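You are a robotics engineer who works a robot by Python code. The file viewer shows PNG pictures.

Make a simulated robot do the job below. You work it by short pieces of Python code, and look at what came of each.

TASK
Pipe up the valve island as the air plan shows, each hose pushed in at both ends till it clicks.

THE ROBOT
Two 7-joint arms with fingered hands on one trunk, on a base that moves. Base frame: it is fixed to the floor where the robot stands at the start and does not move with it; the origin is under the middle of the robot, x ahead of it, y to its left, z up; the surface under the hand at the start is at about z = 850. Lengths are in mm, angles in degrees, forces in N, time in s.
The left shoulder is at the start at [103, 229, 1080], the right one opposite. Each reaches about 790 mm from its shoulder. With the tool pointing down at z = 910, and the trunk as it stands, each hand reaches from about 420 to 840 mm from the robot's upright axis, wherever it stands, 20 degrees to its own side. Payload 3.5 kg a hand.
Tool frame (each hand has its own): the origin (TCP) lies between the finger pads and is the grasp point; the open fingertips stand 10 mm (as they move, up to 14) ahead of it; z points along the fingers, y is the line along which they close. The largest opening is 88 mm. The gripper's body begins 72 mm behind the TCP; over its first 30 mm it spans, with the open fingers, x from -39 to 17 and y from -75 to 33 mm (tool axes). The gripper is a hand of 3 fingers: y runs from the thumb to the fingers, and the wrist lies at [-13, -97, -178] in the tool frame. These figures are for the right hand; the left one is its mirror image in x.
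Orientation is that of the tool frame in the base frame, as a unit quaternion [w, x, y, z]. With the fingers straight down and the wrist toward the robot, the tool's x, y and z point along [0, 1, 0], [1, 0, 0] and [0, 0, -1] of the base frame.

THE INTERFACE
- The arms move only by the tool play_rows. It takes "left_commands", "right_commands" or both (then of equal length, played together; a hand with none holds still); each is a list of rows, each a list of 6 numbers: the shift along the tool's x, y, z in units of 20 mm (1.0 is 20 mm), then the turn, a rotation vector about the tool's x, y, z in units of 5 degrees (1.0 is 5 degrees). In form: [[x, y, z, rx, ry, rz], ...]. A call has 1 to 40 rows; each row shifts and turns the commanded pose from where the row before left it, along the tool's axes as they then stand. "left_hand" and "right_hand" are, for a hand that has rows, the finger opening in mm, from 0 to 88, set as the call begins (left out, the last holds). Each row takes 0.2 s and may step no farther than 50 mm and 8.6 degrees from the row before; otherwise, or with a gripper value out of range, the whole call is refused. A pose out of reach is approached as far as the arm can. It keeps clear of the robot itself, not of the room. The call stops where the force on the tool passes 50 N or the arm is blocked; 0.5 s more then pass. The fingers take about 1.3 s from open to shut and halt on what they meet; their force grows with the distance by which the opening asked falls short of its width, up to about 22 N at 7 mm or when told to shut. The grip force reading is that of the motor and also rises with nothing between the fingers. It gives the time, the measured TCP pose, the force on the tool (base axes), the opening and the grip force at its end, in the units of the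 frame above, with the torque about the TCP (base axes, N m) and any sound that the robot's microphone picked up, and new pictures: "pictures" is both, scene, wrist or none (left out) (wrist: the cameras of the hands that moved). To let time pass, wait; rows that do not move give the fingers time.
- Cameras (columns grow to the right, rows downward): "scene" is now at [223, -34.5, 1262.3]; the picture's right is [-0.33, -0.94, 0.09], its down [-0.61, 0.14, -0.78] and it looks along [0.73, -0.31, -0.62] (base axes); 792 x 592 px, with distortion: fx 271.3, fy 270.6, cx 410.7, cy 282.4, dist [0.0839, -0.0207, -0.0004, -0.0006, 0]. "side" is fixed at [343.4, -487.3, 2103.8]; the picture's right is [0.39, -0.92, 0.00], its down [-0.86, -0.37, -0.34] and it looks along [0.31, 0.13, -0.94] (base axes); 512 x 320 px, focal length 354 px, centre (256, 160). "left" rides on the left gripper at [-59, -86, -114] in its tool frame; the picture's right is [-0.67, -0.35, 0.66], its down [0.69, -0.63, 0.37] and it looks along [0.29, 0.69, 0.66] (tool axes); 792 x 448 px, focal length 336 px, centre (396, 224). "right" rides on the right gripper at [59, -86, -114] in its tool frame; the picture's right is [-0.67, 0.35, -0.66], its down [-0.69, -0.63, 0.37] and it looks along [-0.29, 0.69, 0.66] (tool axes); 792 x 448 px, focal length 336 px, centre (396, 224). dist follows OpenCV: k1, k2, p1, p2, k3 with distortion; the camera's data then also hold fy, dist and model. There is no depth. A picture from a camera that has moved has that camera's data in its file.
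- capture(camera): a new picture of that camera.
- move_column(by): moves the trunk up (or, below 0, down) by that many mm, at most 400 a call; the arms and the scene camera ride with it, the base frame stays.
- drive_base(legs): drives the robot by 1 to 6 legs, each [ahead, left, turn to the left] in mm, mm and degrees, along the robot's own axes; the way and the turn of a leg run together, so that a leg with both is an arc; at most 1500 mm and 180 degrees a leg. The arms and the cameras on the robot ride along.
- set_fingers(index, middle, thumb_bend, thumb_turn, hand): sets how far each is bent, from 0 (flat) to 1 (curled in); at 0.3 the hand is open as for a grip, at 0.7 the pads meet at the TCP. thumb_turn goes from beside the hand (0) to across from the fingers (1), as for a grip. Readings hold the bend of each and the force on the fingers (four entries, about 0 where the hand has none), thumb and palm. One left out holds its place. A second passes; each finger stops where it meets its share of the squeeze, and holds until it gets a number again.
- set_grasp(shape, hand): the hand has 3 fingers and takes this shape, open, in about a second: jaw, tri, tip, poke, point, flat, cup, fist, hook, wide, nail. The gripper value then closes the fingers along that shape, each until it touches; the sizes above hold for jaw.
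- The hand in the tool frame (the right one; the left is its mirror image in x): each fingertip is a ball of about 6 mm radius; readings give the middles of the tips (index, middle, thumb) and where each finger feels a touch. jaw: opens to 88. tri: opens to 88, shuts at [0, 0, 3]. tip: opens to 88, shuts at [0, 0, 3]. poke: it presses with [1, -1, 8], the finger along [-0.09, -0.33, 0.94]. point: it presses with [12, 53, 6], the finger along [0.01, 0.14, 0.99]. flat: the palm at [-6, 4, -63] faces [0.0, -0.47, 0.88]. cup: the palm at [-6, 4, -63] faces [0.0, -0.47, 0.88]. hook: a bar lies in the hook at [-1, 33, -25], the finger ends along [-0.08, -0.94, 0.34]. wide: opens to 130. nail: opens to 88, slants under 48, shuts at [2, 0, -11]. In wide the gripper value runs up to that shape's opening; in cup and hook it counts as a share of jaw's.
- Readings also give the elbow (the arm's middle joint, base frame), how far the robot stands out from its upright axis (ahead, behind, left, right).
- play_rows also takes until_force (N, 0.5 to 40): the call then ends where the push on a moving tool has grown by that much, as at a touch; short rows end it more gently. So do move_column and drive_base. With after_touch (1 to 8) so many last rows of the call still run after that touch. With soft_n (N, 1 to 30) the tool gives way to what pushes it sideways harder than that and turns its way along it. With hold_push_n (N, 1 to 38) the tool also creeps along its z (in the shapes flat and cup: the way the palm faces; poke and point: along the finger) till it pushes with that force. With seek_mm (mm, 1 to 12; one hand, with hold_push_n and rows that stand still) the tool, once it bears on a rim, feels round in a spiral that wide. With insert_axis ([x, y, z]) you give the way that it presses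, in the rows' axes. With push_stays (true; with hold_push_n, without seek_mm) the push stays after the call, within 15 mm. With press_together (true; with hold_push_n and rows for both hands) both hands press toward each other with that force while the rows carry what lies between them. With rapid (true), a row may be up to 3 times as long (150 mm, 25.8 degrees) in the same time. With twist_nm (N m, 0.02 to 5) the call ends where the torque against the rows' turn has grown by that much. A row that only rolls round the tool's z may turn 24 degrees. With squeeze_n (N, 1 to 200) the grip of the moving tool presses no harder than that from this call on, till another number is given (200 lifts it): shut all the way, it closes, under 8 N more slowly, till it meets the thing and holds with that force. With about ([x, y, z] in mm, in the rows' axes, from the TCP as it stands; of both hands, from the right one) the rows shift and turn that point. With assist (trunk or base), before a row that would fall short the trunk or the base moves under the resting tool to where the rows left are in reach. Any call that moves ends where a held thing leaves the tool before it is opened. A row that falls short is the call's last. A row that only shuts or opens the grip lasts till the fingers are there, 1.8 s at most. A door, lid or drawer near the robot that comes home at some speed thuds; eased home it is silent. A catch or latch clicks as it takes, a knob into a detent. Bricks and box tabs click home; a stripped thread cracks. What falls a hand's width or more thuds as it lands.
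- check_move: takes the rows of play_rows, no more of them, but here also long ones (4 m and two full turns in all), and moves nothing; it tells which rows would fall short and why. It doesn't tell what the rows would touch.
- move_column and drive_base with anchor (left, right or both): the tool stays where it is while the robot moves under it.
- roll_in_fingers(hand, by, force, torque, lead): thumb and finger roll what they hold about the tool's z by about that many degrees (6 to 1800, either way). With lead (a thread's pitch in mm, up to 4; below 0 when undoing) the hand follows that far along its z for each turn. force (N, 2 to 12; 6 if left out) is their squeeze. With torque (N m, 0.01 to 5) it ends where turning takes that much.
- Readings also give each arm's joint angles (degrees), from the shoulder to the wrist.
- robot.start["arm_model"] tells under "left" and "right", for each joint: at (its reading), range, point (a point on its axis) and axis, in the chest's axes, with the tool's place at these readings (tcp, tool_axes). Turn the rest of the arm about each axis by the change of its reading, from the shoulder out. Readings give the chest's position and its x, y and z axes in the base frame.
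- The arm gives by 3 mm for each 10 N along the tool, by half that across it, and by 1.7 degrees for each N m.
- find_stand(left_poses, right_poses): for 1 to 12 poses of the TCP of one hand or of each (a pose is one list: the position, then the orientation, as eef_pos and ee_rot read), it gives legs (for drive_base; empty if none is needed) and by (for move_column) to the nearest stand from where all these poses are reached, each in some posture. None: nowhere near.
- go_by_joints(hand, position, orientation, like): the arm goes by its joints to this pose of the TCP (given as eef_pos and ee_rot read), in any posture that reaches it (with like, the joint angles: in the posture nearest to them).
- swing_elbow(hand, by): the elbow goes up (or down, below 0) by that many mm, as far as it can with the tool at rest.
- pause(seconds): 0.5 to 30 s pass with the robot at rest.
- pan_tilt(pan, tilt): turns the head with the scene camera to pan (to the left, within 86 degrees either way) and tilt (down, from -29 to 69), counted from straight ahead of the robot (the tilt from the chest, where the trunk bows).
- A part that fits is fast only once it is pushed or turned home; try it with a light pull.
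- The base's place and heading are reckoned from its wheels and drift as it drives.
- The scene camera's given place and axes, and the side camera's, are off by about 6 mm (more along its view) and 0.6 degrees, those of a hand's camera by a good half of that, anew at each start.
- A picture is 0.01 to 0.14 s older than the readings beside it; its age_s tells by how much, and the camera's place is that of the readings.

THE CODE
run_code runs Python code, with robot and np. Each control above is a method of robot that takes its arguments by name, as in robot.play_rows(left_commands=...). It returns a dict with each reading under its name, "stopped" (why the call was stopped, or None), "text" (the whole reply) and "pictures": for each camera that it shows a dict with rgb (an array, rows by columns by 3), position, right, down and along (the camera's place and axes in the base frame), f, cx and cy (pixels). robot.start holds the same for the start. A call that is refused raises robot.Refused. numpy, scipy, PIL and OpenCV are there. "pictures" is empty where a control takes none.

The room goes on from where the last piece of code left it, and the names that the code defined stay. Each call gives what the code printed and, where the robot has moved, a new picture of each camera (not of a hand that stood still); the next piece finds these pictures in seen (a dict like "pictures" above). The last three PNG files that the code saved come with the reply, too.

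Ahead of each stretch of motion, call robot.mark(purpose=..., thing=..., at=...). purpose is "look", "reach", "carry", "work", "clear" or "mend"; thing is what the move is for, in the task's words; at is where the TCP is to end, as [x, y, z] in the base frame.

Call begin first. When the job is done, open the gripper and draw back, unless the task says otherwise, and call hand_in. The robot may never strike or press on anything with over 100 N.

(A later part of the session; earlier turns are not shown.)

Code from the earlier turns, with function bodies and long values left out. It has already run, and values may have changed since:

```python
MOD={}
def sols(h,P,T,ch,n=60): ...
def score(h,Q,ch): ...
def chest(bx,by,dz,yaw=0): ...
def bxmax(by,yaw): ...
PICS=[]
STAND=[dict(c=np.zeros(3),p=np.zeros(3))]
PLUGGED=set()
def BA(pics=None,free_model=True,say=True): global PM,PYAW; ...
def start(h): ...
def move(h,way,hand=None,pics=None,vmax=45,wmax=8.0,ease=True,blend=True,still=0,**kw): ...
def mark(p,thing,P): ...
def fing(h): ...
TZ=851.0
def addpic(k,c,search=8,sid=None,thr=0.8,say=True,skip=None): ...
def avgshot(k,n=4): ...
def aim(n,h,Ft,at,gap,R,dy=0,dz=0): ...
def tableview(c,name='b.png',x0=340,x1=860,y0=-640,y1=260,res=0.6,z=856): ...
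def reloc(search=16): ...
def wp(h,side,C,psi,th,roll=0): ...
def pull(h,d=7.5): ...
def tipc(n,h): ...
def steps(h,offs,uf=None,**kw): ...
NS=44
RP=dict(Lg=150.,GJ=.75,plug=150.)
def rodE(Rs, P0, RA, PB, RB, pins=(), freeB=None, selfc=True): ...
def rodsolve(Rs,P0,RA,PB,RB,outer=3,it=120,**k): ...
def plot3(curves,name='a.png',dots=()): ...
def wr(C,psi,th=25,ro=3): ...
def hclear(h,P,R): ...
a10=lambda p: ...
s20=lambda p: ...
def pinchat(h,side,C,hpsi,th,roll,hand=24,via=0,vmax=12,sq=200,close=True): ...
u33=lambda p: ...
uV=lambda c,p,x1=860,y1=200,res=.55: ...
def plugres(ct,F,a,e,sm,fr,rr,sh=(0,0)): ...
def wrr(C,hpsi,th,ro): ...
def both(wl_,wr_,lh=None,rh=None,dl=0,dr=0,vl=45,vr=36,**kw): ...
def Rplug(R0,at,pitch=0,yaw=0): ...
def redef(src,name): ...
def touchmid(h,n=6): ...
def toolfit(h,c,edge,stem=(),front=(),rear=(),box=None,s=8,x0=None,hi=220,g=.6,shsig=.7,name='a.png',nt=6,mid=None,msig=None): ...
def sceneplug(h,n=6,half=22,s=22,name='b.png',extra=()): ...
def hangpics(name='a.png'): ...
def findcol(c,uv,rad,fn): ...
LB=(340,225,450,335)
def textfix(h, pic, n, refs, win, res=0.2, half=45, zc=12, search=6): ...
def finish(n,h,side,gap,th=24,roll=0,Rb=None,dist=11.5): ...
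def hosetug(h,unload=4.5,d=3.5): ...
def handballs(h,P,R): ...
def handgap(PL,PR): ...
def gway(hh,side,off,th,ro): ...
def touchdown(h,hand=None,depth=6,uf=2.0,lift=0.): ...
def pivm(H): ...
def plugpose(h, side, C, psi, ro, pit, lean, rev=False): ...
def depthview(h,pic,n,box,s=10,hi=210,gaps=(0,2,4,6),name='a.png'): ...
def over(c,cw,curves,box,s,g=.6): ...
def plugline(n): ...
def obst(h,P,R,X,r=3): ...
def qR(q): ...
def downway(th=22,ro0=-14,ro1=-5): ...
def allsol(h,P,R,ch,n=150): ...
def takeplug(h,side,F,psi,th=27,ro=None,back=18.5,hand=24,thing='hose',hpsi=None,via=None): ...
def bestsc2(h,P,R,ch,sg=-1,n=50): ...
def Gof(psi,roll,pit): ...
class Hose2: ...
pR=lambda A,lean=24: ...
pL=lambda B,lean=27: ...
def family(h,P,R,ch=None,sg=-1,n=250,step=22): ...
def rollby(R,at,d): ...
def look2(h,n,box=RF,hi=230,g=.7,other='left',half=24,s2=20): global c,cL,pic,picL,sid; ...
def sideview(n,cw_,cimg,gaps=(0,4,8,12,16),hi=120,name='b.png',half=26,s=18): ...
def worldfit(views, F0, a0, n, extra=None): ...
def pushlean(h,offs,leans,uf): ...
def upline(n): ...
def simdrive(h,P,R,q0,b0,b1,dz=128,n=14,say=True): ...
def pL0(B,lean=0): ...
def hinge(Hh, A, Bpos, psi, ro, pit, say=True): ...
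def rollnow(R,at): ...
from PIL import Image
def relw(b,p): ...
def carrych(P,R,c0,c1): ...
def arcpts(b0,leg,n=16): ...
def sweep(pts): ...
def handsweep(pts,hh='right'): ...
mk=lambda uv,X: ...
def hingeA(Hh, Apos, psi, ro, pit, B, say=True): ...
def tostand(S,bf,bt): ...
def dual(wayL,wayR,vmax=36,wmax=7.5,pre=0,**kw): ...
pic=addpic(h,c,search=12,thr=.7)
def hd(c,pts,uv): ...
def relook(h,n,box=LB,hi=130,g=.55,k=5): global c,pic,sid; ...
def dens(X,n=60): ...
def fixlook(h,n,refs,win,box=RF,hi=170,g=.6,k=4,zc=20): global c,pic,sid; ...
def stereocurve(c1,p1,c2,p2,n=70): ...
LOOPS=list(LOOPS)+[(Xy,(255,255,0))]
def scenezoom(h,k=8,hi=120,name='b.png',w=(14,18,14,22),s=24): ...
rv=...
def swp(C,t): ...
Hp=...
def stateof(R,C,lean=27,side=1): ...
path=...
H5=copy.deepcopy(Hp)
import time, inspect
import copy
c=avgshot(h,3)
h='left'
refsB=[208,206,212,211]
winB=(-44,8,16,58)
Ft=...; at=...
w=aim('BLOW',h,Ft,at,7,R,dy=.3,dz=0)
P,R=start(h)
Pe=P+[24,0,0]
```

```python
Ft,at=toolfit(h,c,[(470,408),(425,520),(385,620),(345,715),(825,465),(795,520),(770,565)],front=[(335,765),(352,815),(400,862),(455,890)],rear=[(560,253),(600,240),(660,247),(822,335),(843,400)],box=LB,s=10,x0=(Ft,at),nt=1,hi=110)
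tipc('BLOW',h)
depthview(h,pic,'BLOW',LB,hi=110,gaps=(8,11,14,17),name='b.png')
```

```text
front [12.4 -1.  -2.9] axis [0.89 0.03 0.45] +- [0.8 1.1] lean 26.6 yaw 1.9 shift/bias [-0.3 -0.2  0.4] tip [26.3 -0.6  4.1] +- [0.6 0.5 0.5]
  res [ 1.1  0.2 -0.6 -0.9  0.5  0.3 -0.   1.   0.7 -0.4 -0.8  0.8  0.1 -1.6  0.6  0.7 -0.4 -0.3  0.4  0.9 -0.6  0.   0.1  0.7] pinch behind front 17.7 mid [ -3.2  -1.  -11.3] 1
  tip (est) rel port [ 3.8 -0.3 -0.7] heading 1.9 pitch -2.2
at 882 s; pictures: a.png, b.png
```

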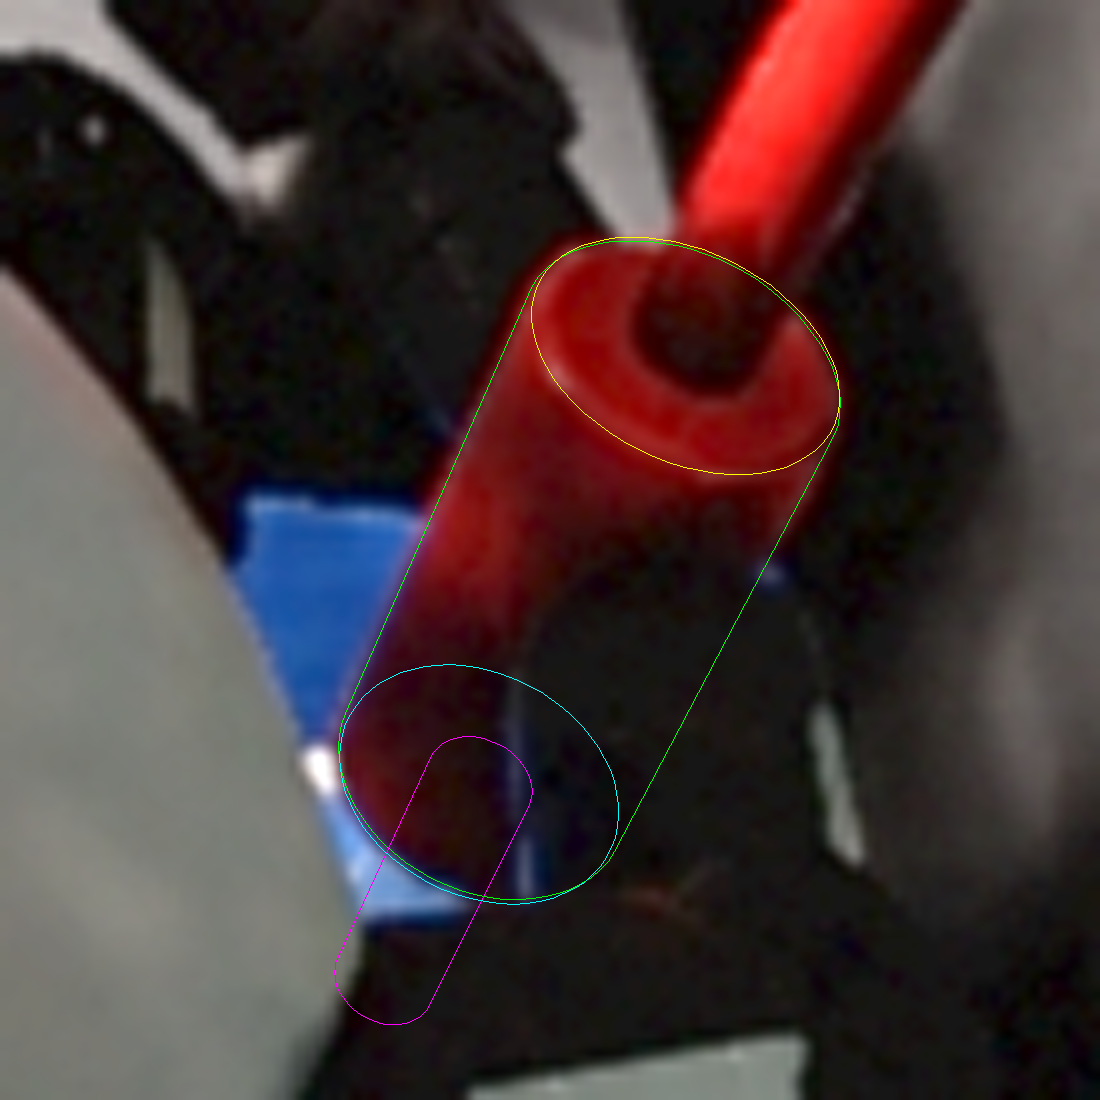

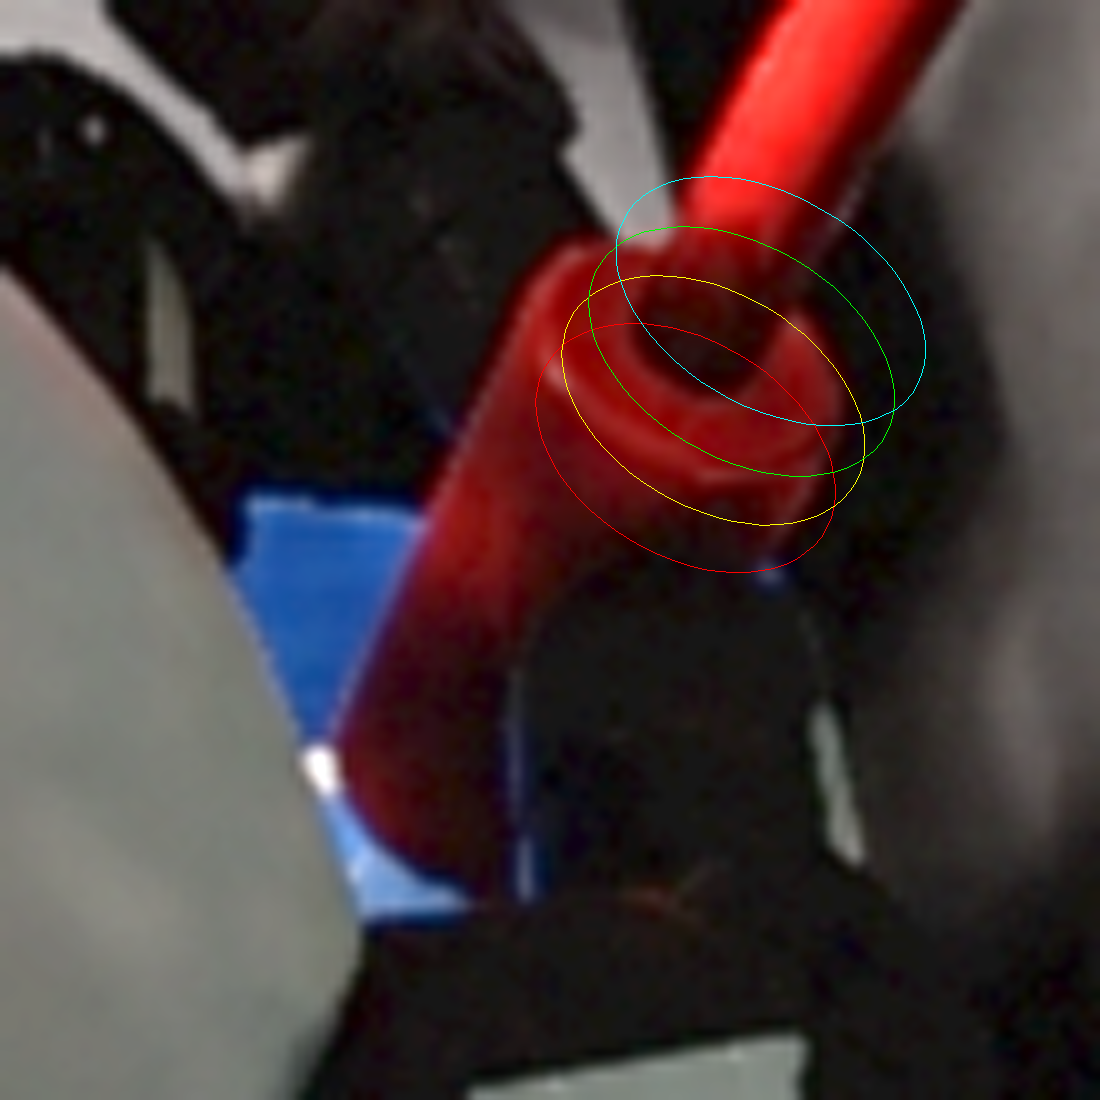

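```python
offs=[(2,.6,-.5),(4.5,1,-1),(7.5,1.2,-1.1),(10.5,1.2,-1.1),(13.5,1.2,-1.1),(16,1.2,-1.1),(18.5,1.2,-1.1),(20.5,1.2,-1.1)]
r=pushlean(h,offs,[.5,1,1.8,2.5,3.2,3.7,4,4],uf=17)
c=avgshot(h,3); pic=addpic(h,c,search=12,thr=.7,say=False); BA([p for p in PICS if p['s']==len(STAND)-1][-10:],free_model=False,say=False)
depthview(h,pic,'BLOW',LB,hi=110,gaps=(0,2,4,6))
```

```text
left t=884.8 P=[821.2 -90.  895. ] F=[-10.4   1.5  -0.2] M=[-0.01 -0.02  0.  ] w=8.0 g=21.7 q=[ 84  31 -95  45 -31  35  66] el=[ 495.  132. 1143.] err=[-7.8  0.2  0.4] 0.4deg
  STOPPED: stopped in row 8 (left hand): the force on the tool changed by as much as was asked; the commanded pose now lies on the row's line, as far along as the tool got
   left_touch : [[-2.3, 5.8, -8.4], None, [-4.1, -9.2, -11.8]]
   left joints allow a turn about the tool's z of : [10.0, -170.0]
   heard : snap
   stopped in row 8 (left hand) : the force on the tool changed by as much as was asked; the commanded pose now lies on the row's line, as far along as the tool got
  tips [[-3.9, 8.2, -11.1], [7.8, -2.0, -48.6], [-4.5, -11.6, -12.9]] ff [20.4, 0.1, 0.0, 0.0, 22.3, 0.0] touch [[-2.3, 5.8, -8.4], None, [-4.1, -9.2, -11.8]]
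at 885 s; pictures: scene, left, side, a.png
```

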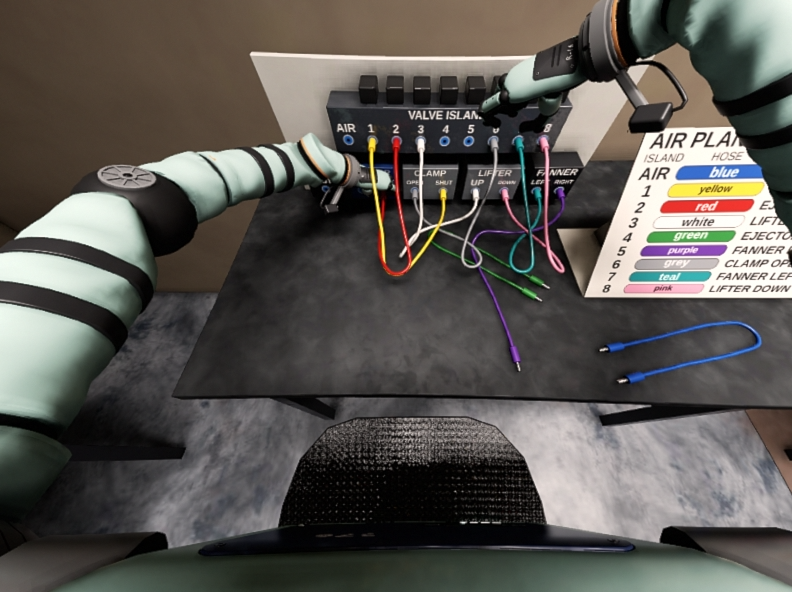

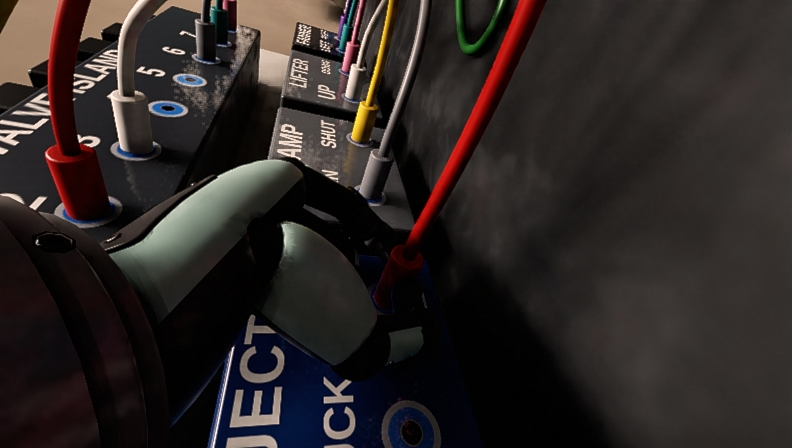

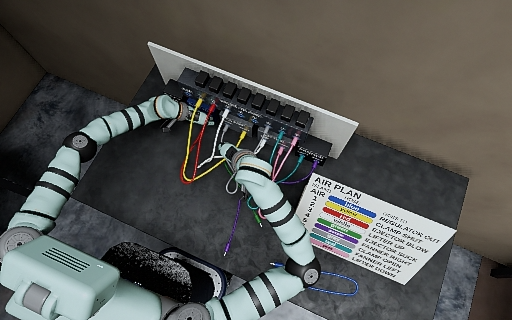

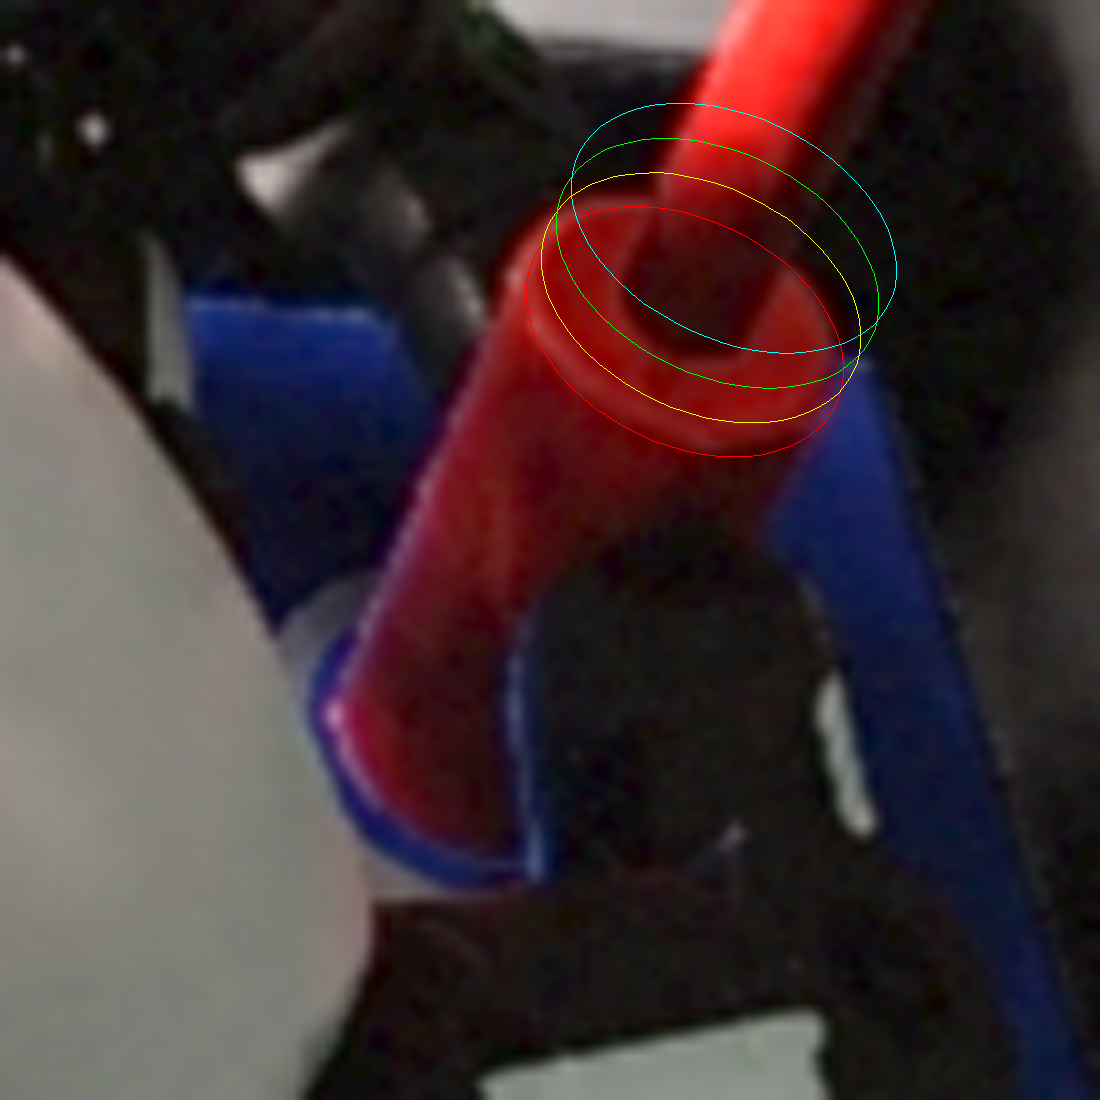

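```python
r=pull(h,10.5)
c=avgshot(h,3); pic=addpic(h,c,search=12,thr=.7,say=False); BA([p for p in PICS if p['s']==len(STAND)-1][-10:],free_model=False,say=False)
depthview(h,pic,'BLOW',LB,hi=110,gaps=(0,2,4,6))
```

```text
left t=885.6 P=[818.3 -90.  894.1] F=[ 8.4  0.8 -1.5] M=[ 0.    0.13 -0.09] w=6.5 g=22.1 q=[ 85  34 -96  50 -31  31  68] el=[ 494.  149. 1148.] err=[ 7.8 -0.3 -0.9] 0.1deg
   left_touch : [[-0.7, 4.6, -7.8], None, [-1.9, -8.0, -10.8]]
   left joints allow a turn about the tool's z of : [20.0, -170.0]
  tips [[-2.6, 7.8, -10.0], [7.8, -2.0, -48.6], [-1.0, -12.4, -11.9]] ff [19.9, 0.0, 0.0, 0.1, 19.0, 0.0] touch [[-0.7, 4.6, -7.8], None, [-1.9, -8.0, -10.8]]
at 886 s; pictures: scene, left, side, a.png
```

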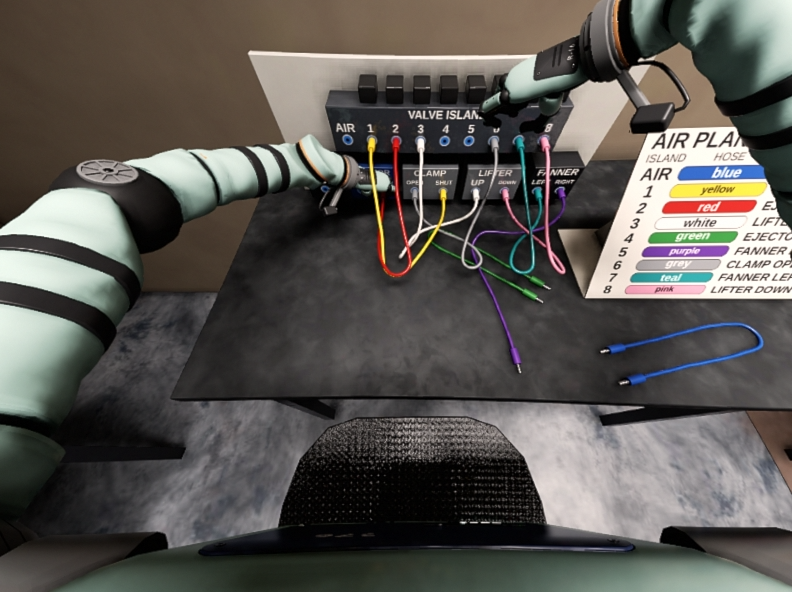

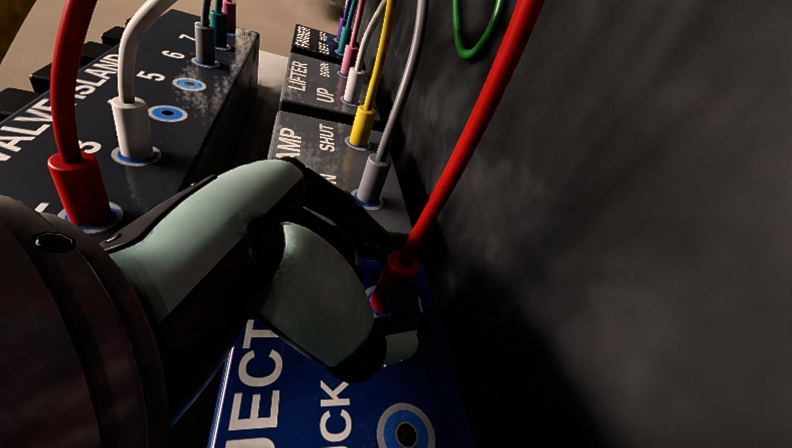

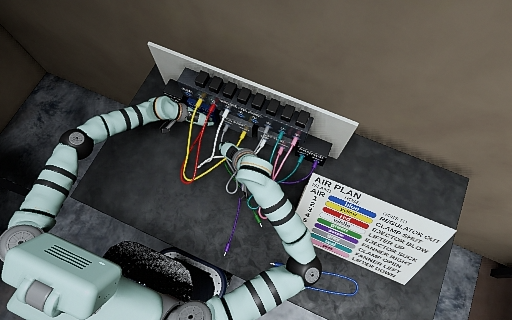

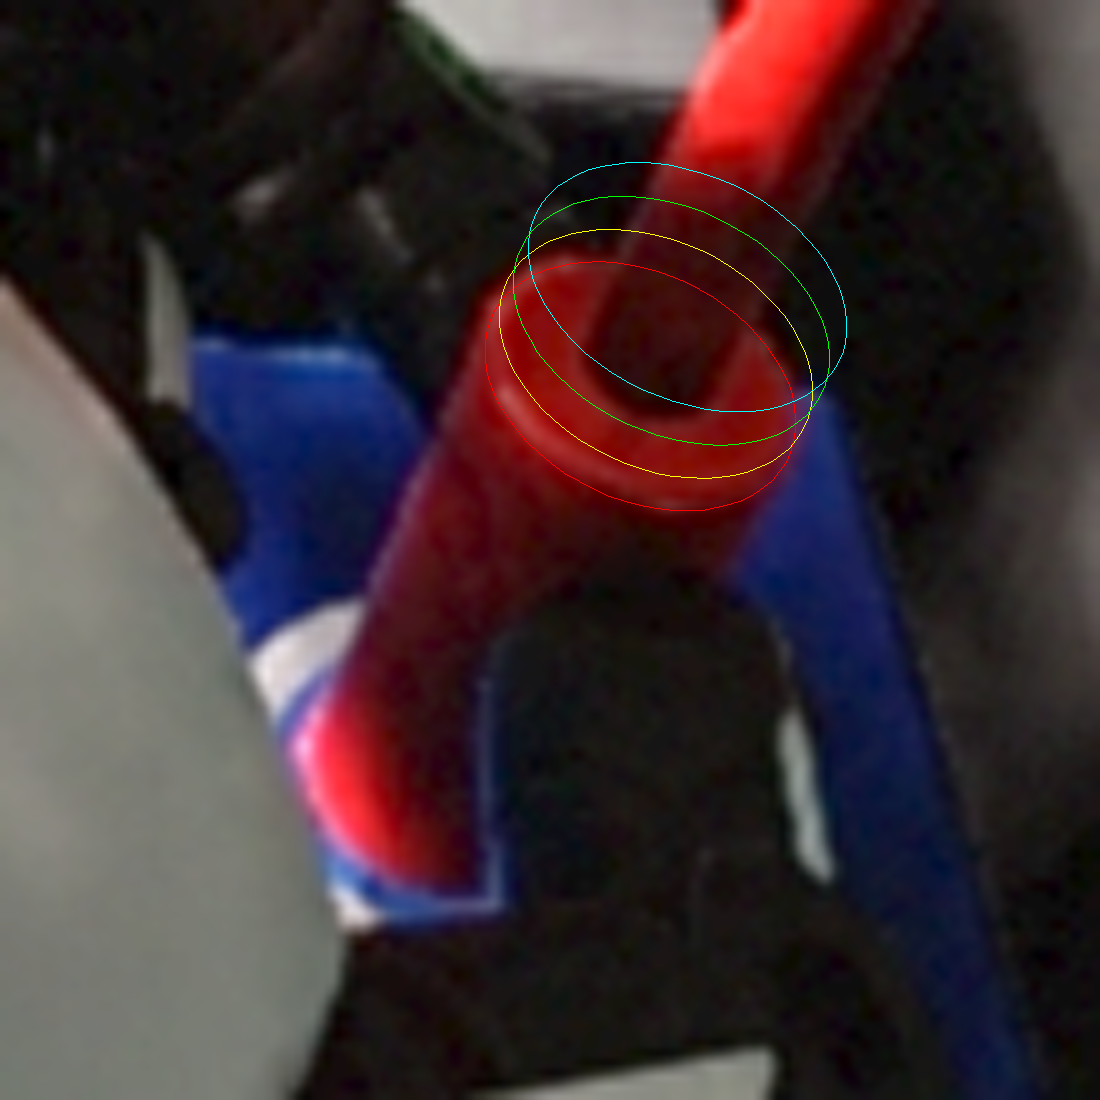

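```python
PLUGGED.add('BLOW')
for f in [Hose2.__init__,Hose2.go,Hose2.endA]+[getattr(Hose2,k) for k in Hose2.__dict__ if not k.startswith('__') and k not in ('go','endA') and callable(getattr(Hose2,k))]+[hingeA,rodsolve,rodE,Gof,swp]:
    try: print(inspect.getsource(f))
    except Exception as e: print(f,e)
print(rv); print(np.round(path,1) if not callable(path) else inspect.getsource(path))
print({k:(v if np.size(v)<10 else np.shape(v)) for k,v in Hp.__dict__.items()}); print({k:(v if np.size(v)<10 else np.shape(v)) for k,v in H5.__dict__.items()})
```

```text
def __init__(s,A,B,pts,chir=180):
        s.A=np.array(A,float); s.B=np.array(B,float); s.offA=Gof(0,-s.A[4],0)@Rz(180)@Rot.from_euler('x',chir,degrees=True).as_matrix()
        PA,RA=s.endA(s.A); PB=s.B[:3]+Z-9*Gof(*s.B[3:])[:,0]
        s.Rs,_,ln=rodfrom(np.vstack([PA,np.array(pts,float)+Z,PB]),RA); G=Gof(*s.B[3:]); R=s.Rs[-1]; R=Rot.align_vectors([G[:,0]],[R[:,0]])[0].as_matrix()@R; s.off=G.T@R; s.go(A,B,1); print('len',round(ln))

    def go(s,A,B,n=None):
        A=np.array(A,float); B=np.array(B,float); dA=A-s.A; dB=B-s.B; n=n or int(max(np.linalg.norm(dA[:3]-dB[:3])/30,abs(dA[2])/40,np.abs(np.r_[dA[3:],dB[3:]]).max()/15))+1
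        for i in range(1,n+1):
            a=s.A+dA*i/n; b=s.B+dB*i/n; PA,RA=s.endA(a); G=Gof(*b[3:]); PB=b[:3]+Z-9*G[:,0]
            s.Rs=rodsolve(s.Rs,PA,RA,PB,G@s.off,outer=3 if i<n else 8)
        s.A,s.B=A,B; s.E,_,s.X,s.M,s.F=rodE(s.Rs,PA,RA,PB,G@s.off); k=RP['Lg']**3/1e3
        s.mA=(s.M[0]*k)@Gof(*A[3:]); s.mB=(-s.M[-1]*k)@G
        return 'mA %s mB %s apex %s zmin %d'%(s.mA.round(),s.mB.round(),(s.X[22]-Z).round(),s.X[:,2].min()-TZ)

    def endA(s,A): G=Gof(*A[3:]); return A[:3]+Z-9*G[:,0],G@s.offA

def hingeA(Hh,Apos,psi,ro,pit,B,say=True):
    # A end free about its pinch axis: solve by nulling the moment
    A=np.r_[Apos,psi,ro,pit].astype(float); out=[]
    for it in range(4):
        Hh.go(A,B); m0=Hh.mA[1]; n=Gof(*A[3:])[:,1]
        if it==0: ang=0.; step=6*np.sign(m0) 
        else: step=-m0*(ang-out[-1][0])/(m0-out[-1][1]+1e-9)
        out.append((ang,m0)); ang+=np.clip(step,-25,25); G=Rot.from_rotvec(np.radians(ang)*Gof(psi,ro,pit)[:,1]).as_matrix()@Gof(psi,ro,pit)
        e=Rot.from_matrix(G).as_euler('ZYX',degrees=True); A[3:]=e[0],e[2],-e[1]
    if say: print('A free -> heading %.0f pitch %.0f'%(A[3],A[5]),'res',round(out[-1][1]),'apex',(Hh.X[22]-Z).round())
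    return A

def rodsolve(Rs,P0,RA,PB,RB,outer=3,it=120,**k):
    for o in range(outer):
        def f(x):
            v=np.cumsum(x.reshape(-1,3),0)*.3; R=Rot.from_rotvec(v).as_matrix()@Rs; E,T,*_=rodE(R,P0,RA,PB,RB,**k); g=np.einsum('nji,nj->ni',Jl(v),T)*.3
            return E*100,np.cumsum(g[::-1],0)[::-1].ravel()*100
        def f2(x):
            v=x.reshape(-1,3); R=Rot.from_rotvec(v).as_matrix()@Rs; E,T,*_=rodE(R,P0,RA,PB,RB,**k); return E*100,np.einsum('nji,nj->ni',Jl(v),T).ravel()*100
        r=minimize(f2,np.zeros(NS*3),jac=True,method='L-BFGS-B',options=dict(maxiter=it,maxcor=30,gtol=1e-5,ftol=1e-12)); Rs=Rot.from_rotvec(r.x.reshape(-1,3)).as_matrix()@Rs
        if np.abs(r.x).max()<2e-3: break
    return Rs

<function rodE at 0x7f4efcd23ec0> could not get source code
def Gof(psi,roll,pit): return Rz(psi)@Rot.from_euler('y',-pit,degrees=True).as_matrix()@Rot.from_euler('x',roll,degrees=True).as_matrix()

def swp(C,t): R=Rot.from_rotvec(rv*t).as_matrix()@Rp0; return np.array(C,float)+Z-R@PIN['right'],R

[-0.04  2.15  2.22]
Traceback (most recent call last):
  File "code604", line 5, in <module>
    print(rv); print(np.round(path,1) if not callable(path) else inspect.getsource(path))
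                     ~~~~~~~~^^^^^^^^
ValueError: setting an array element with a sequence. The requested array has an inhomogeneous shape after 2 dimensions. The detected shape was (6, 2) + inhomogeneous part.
at 886 s; pictures: none, as the robot has not moved
```

```python
print(path); print(RP,NS)
for H_ in (Hp,H5): print({k:(np.round(v,1).tolist() if np.size(v)<10 else np.shape(v)) for k,v in H_.__dict__.items()})
cwS=reloc(25)
tableview(cwS,'b.png',340,860,-620,60,.5,TZ+4) 
plot3([(Hp.X,(200,80,255)),(H5.X,(255,150,255))]+[(dens(l[0]),l[1]) for l in LOOPS])
```

```text
[((445, -368, 25), 0.04), ((465, -372, 110), 0.2), ((530, -365, 210), 0.42), ((630, -335, 250), 0.66), ((710, -300, 215), 0.87), ((780, -276, 178), 1.0)]
{'Lg': 140, 'GJ': 0.75, 'plug': 150.0} 44
{'A': [803.0, -517.0, 52.0, -1.0, 0.0, 0.0], 'B': [435.0, -344.0, 7.0, 184.0, 0.0, 0.0], 'offA': [[-1.0, -0.0, 0.0], [0.0, -1.0, 0.0], [0.0, 0.0, 1.0]], 'Rs': (44, 3, 3), 'off': [[1.0, -0.0, 0.0], [-0.0, 0.9, 0.4], [-0.0, -0.4, 0.9]], 'E': 0.0, 'X': (45, 3), 'M': (45, 3), 'F': [0.0, -0.0, -0.0], 'mA': [-3.5, -16.7, -31.6], 'mB': [3.4, -4.6, -6.4]}
{'A': [803.0, -517.0, 52.0, -1.0, 0.0, 0.0], 'B': [780.0, -276.0, 178.0, 359.0, -88.0, -0.0], 'offA': [[-1.0, -0.0, 0.0], [0.0, -1.0, 0.0], [0.0, 0.0, 1.0]], 'Rs': (44, 3, 3), 'off': [[1.0, -0.0, 0.0], [-0.0, 0.9, 0.4], [-0.0, -0.4, 0.9]], 'E': 0.0, 'X': (45, 3), 'M': (45, 3), 'F': [-0.0, -0.0, -0.0], 'mA': [-9.3, -3.2, -35.9], 'mB': [-0.7, -25.7, -33.3]}
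scene 3 ports; offset [ 0.   0.5 -0.2] spread [0.  0.  0.1] ncc 0.94 {'AIR': ([0.5, -0.3], 0.94, 1.0), '4': ([0.5, -0.2], 0.96, 1.0), '5': ([0.5, -0.1], 0.97, 1.0)}
rms 0.42 panel [ 827.05   -1.04 1027.82  902.8 ] +- [0. 0. 0. 0.] pitch -49.97 stand [12.88  4.38 -1.63] +- [0.17 0.37 0.03]
base [ 140.9 -152.7   -0. ]
at 886 s; pictures: b.png, a.png
```

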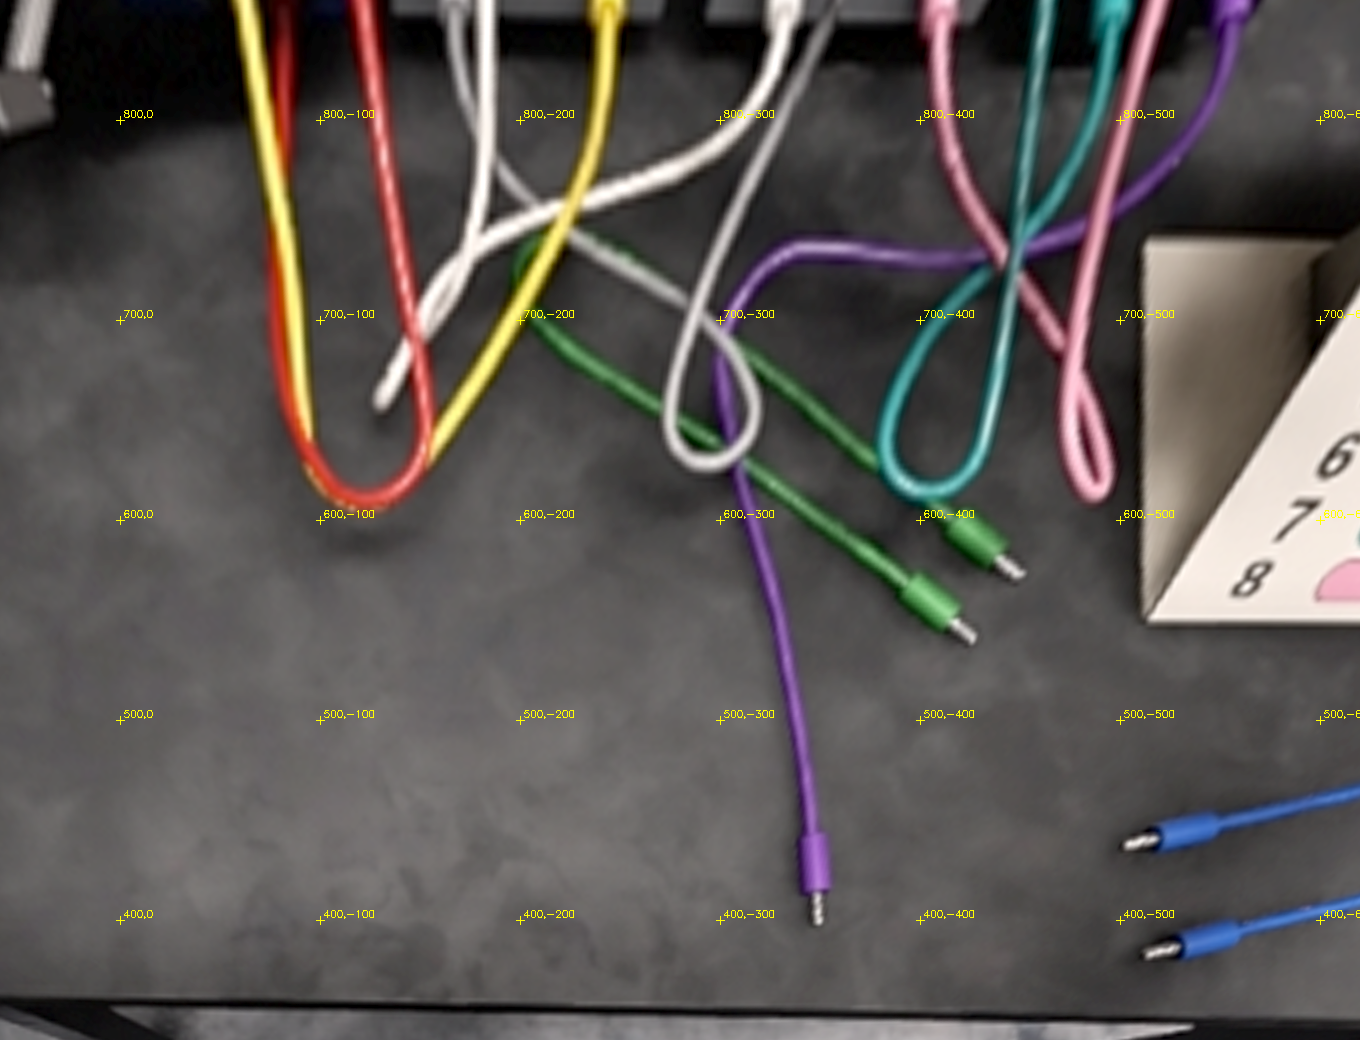

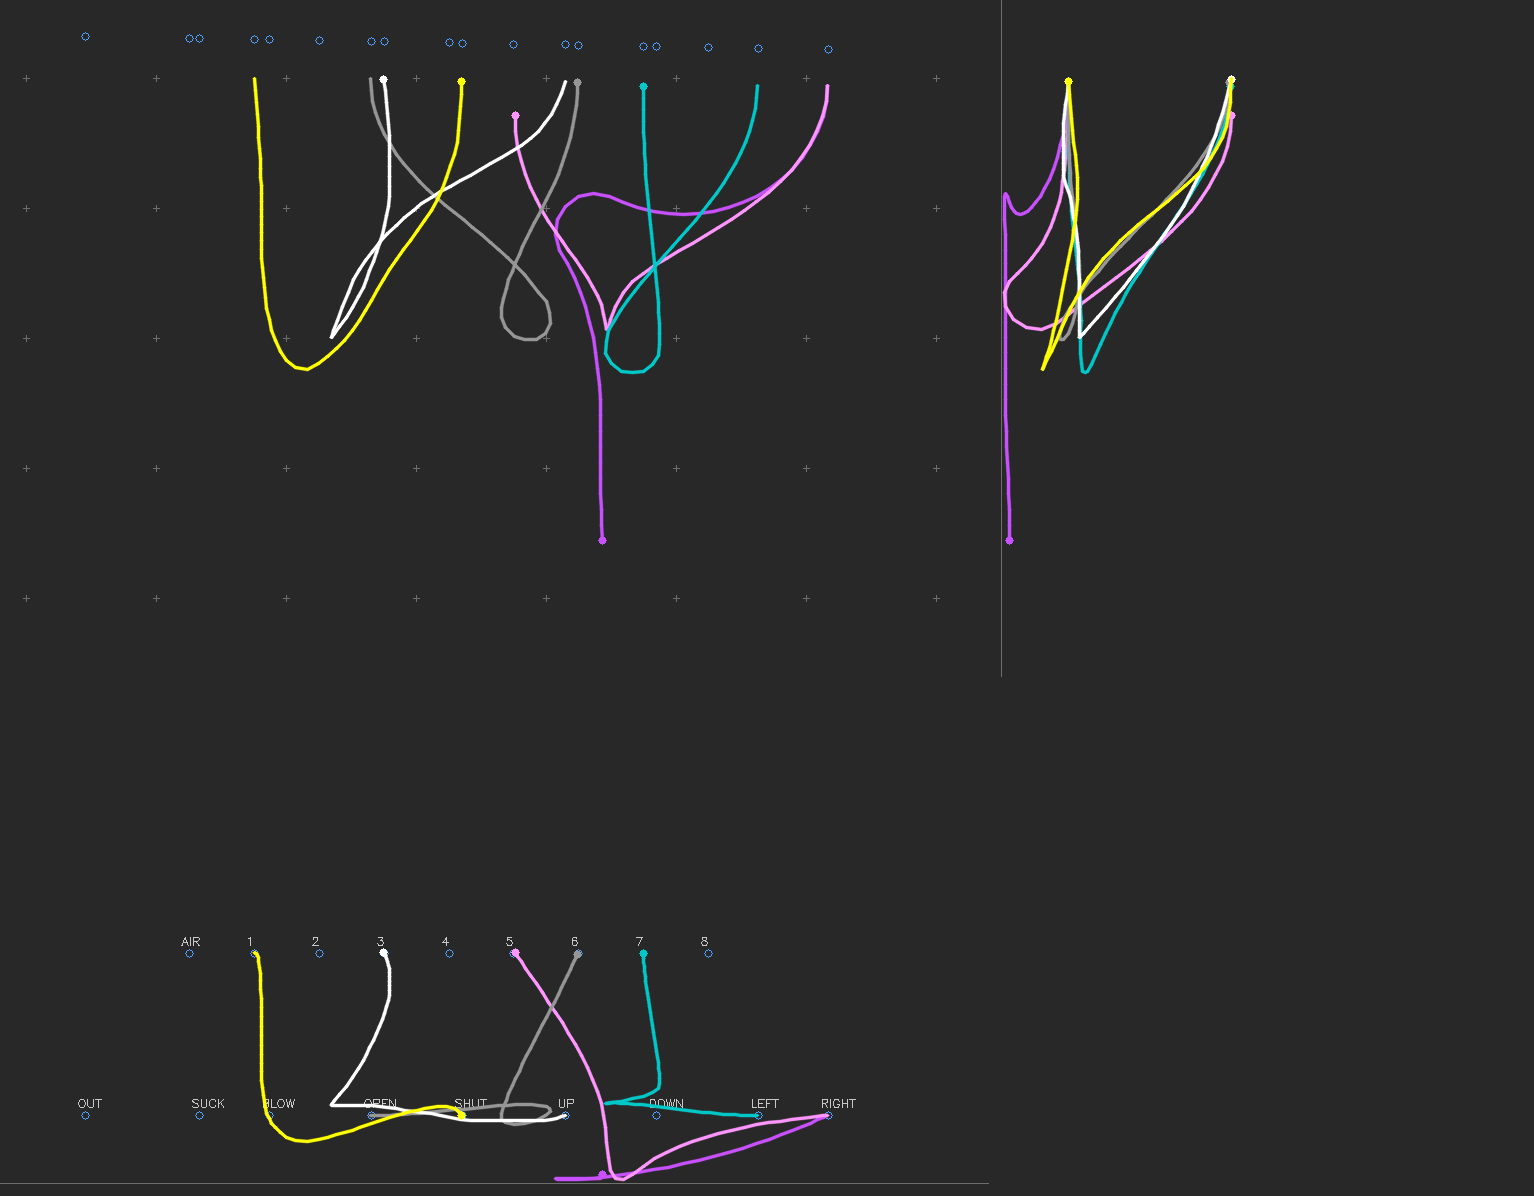

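```python
Ha=copy.deepcopy(Hp); cur=[]
PB=[(445,-368,25,190,0,-3),(470,-385,100,205,0,5),(520,-400,190,240,0,25),(590,-385,270,290,0,45),(660,-330,310,335,0,58),(710,-290,300,355,3,60),(745,-280,240,359,5,40),(780,-276,178,359,5,0)]
for B,col in zip(PB,[(255,80,80),(255,160,80),(255,255,80),(80,255,80),(80,255,255),(80,80,255),(255,80,255),(255,255,255)]):
    print(B,Ha.go(Ha.A,B)); cur.append((Ha.X.copy(),col))
plot3(cur+[(dens(l[0]),(90,90,90)) for l in LOOPS])
```

```text
(445, -368, 25, 190, 0, -3) mA [ -4. -16. -33.] mB [  4. -12.  -5.] apex [ 706. -314.    2.] zmin 2
(470, -385, 100, 205, 0, 5) mA [ -4. -12. -35.] mB [  4. -19.  -9.] apex [ 707. -312.    2.] zmin 1
(520, -400, 190, 240, 0, 25) mA [ -5.  -8. -35.] mB [  2. -27. -16.] apex [ 681. -317.    2.] zmin 1
(590, -385, 270, 290, 0, 45) mA [ -7.  -2. -28.] mB [ -1. -43.  -3.] apex [ 599. -364.   11.] zmin 8
(660, -330, 310, 335, 0, 58) mA [ -7.   6. -32.] mB [ -6. -28.  15.] apex [ 598. -360.   55.] zmin 47
(710, -290, 300, 355, 3, 60) mA [ -7.   7. -38.] mB [ -8. -15.  21.] apex [ 617. -344.   59.] zmin 49
(745, -280, 240, 359, 5, 40) mA [ -7.  -2. -40.] mB [ -9. -21.  23.] apex [ 620. -346.   22.] zmin 15
(780, -276, 178, 359, 5, 0) mA [ -7.  -5. -40.] mB [ -9. -37.  29.] apex [ 612. -356.   15.] zmin 7
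at 886 s; pictures: a.png
```

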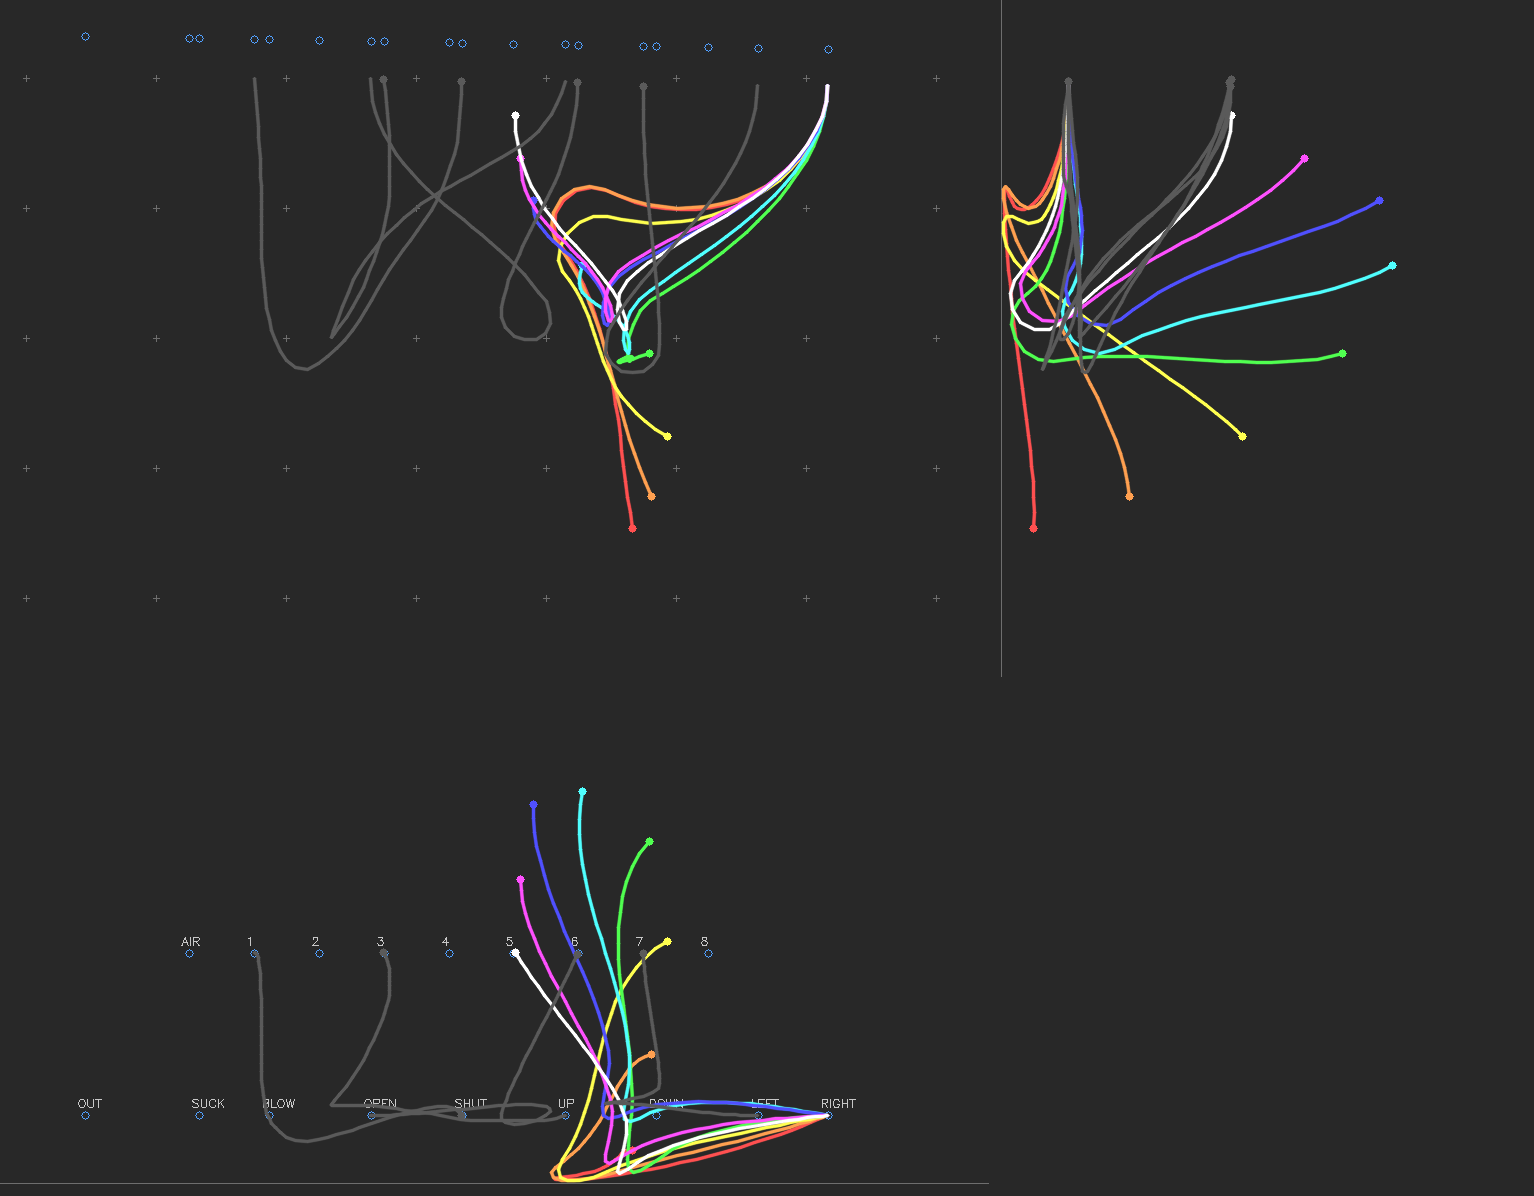

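```python
print(MOD['right']['lim'].tolist())
C=np.array([435,-346,TZ+10.5]); t0=time.time()
for yaw in (0,-15,-30,-45):
    print('yaw',yaw,'bxmax',round(bxmax(-100,yaw)))
    for bx in (-60,20,100):
        row=[]
        for by in (-240,-160,-80,0,80):
            if bx>bxmax(by,yaw): row.append('   .'); continue
            row.append('%4d'%bestsc2('right',*wr(C,190,24,0),chest(bx,by,110,yaw),n=40))
        print('  bx',bx,' '.join(row))
print(time.time()-t0)
```

```text
[[-66.0, 170.0], [-23.0, 147.0], [-147.0, 147.0], [2.0, 144.0], [-164.0, 164.0], [-164.0, 164.0], [-172.0, 172.0]]
yaw 0 bxmax 161
  bx -60  -99  -99  -99  -99  -99
  bx 20  -99  -99  -99  -99  -99
  bx 100  -99  -99  -99  -99  -99
yaw -15 bxmax 146
  bx -60  -99  -99  -99  -99  -99
  bx 20  -99  -99  -99  -99  -99
  bx 100  -99  -99  -99  -99  -99
yaw -30 bxmax 134
  bx -60  -99  -99  -99  -99  -99
  bx 20  -99  -99  -99  -99  -99
  bx 100  -99  -99  -99  -99  -99
yaw -45 bxmax 133
  bx -60  -99  -99  -99  -99  -99
  bx 20  -99  -99  -99  -99  -99
  bx 100  -99  -99  -99  -99  -99
4.269544839859009
at 886 s; pictures: none, as the robot has not moved
```

```python
print(wr(C,190,24,0))
Q,_=sols('right',*wp('right',1,C,183,26,0),chest(20,40,110,-20),60); print(Q.round()[:10], score('right',Q,chest(20,40,110,-20))[:10])
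```

```text
(array([ 429.45, -348.2 , 1703.06]), array([[ 0.9 ,  0.17, -0.4 ],
       [ 0.16, -0.98, -0.07],
       [-0.41,  0.  , -0.91]]))
[[  51.  -16.   21.   68.  -16. -137.   99.]
 [ 109.   19. -144.   69.  141.  -87.  137.]
 [ 109.   19. -144.   69.  141.  -87.  137.]
 [ 104.   24. -133.   69. -105.   96.  -95.]
 [  85.   33.  -95.   69.  119. -131.  161.]
 [  87.   33.  -98.   69. -151.  128. -111.]
 [ 108.   20. -142.   69.  140.  -89.  138.]
 [  89.   33. -102.   69. -145.  124. -108.]
 [  50.  -14.   16.   68.   -8. -142.  103.]
 [  96.   30. -116.   69.  125. -111.  152.]] [ 6.85  3.01  3.04 14.31 11.1  13.12  4.98 19.08  9.34 20.29]
at 886 s; pictures: none, as the robot has not moved
```

```python
C=np.array([435,-346,10.5]); t0=time.time()
for dz in (110,):
  for yaw in (0,-15,-30,-45,-60):
    print('yaw',yaw,'bxmax',round(bxmax(-100,yaw)))
    for bx in (-60,20,80,130):
        row=[]
        for by in (-320,-240,-160,-80,0,80):
            row.append('%4d'%bestsc2('right',*wr(C,190,24,0),chest(bx,by,dz,yaw),n=80))
        print('  bx %4d'%bx,' '.join(row))
print(time.time()-t0)
```

```text
yaw 0 bxmax 161
  bx  -60    3    9   12   16   19   28
  bx   20   12    9    6    5   13   22
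  bx   80    9   16    3   14   10   17
  bx  130    4   20   13    3    4   11
yaw -15 bxmax 146
  bx  -60  -99  -99   16   20   24   29
  bx   20    3    8   10   12   16   23
  bx   80   13    5   15    9   10   15
  bx  130   11    6    6   15    6   10
yaw -30 bxmax 134
  bx  -60  -99  -99  -99  -99  -99  -99
  bx   20  -99  -99   13   20   26   31
  bx   80  -99    6   15   12   14   16
  bx  130  -99   11   14   13   11   17
yaw -45 bxmax 133
  bx  -60  -99  -99  -99  -99  -99  -99
  bx   20  -99  -99  -99  -99  -99  -99
  bx   80  -99  -99    5   15   25   32
  bx  130  -99  -99    7   17   22   29
yaw -60 bxmax 137
  bx  -60  -99  -99  -99  -99  -99  -99
  bx   20  -99  -99  -99  -99  -99  -99
  bx   80  -99  -99  -99  -99  -99  -99
  bx  130  -99  -99  -99    7   14   19
12.786163091659546
at 886 s; pictures: none, as the robot has not moved
```

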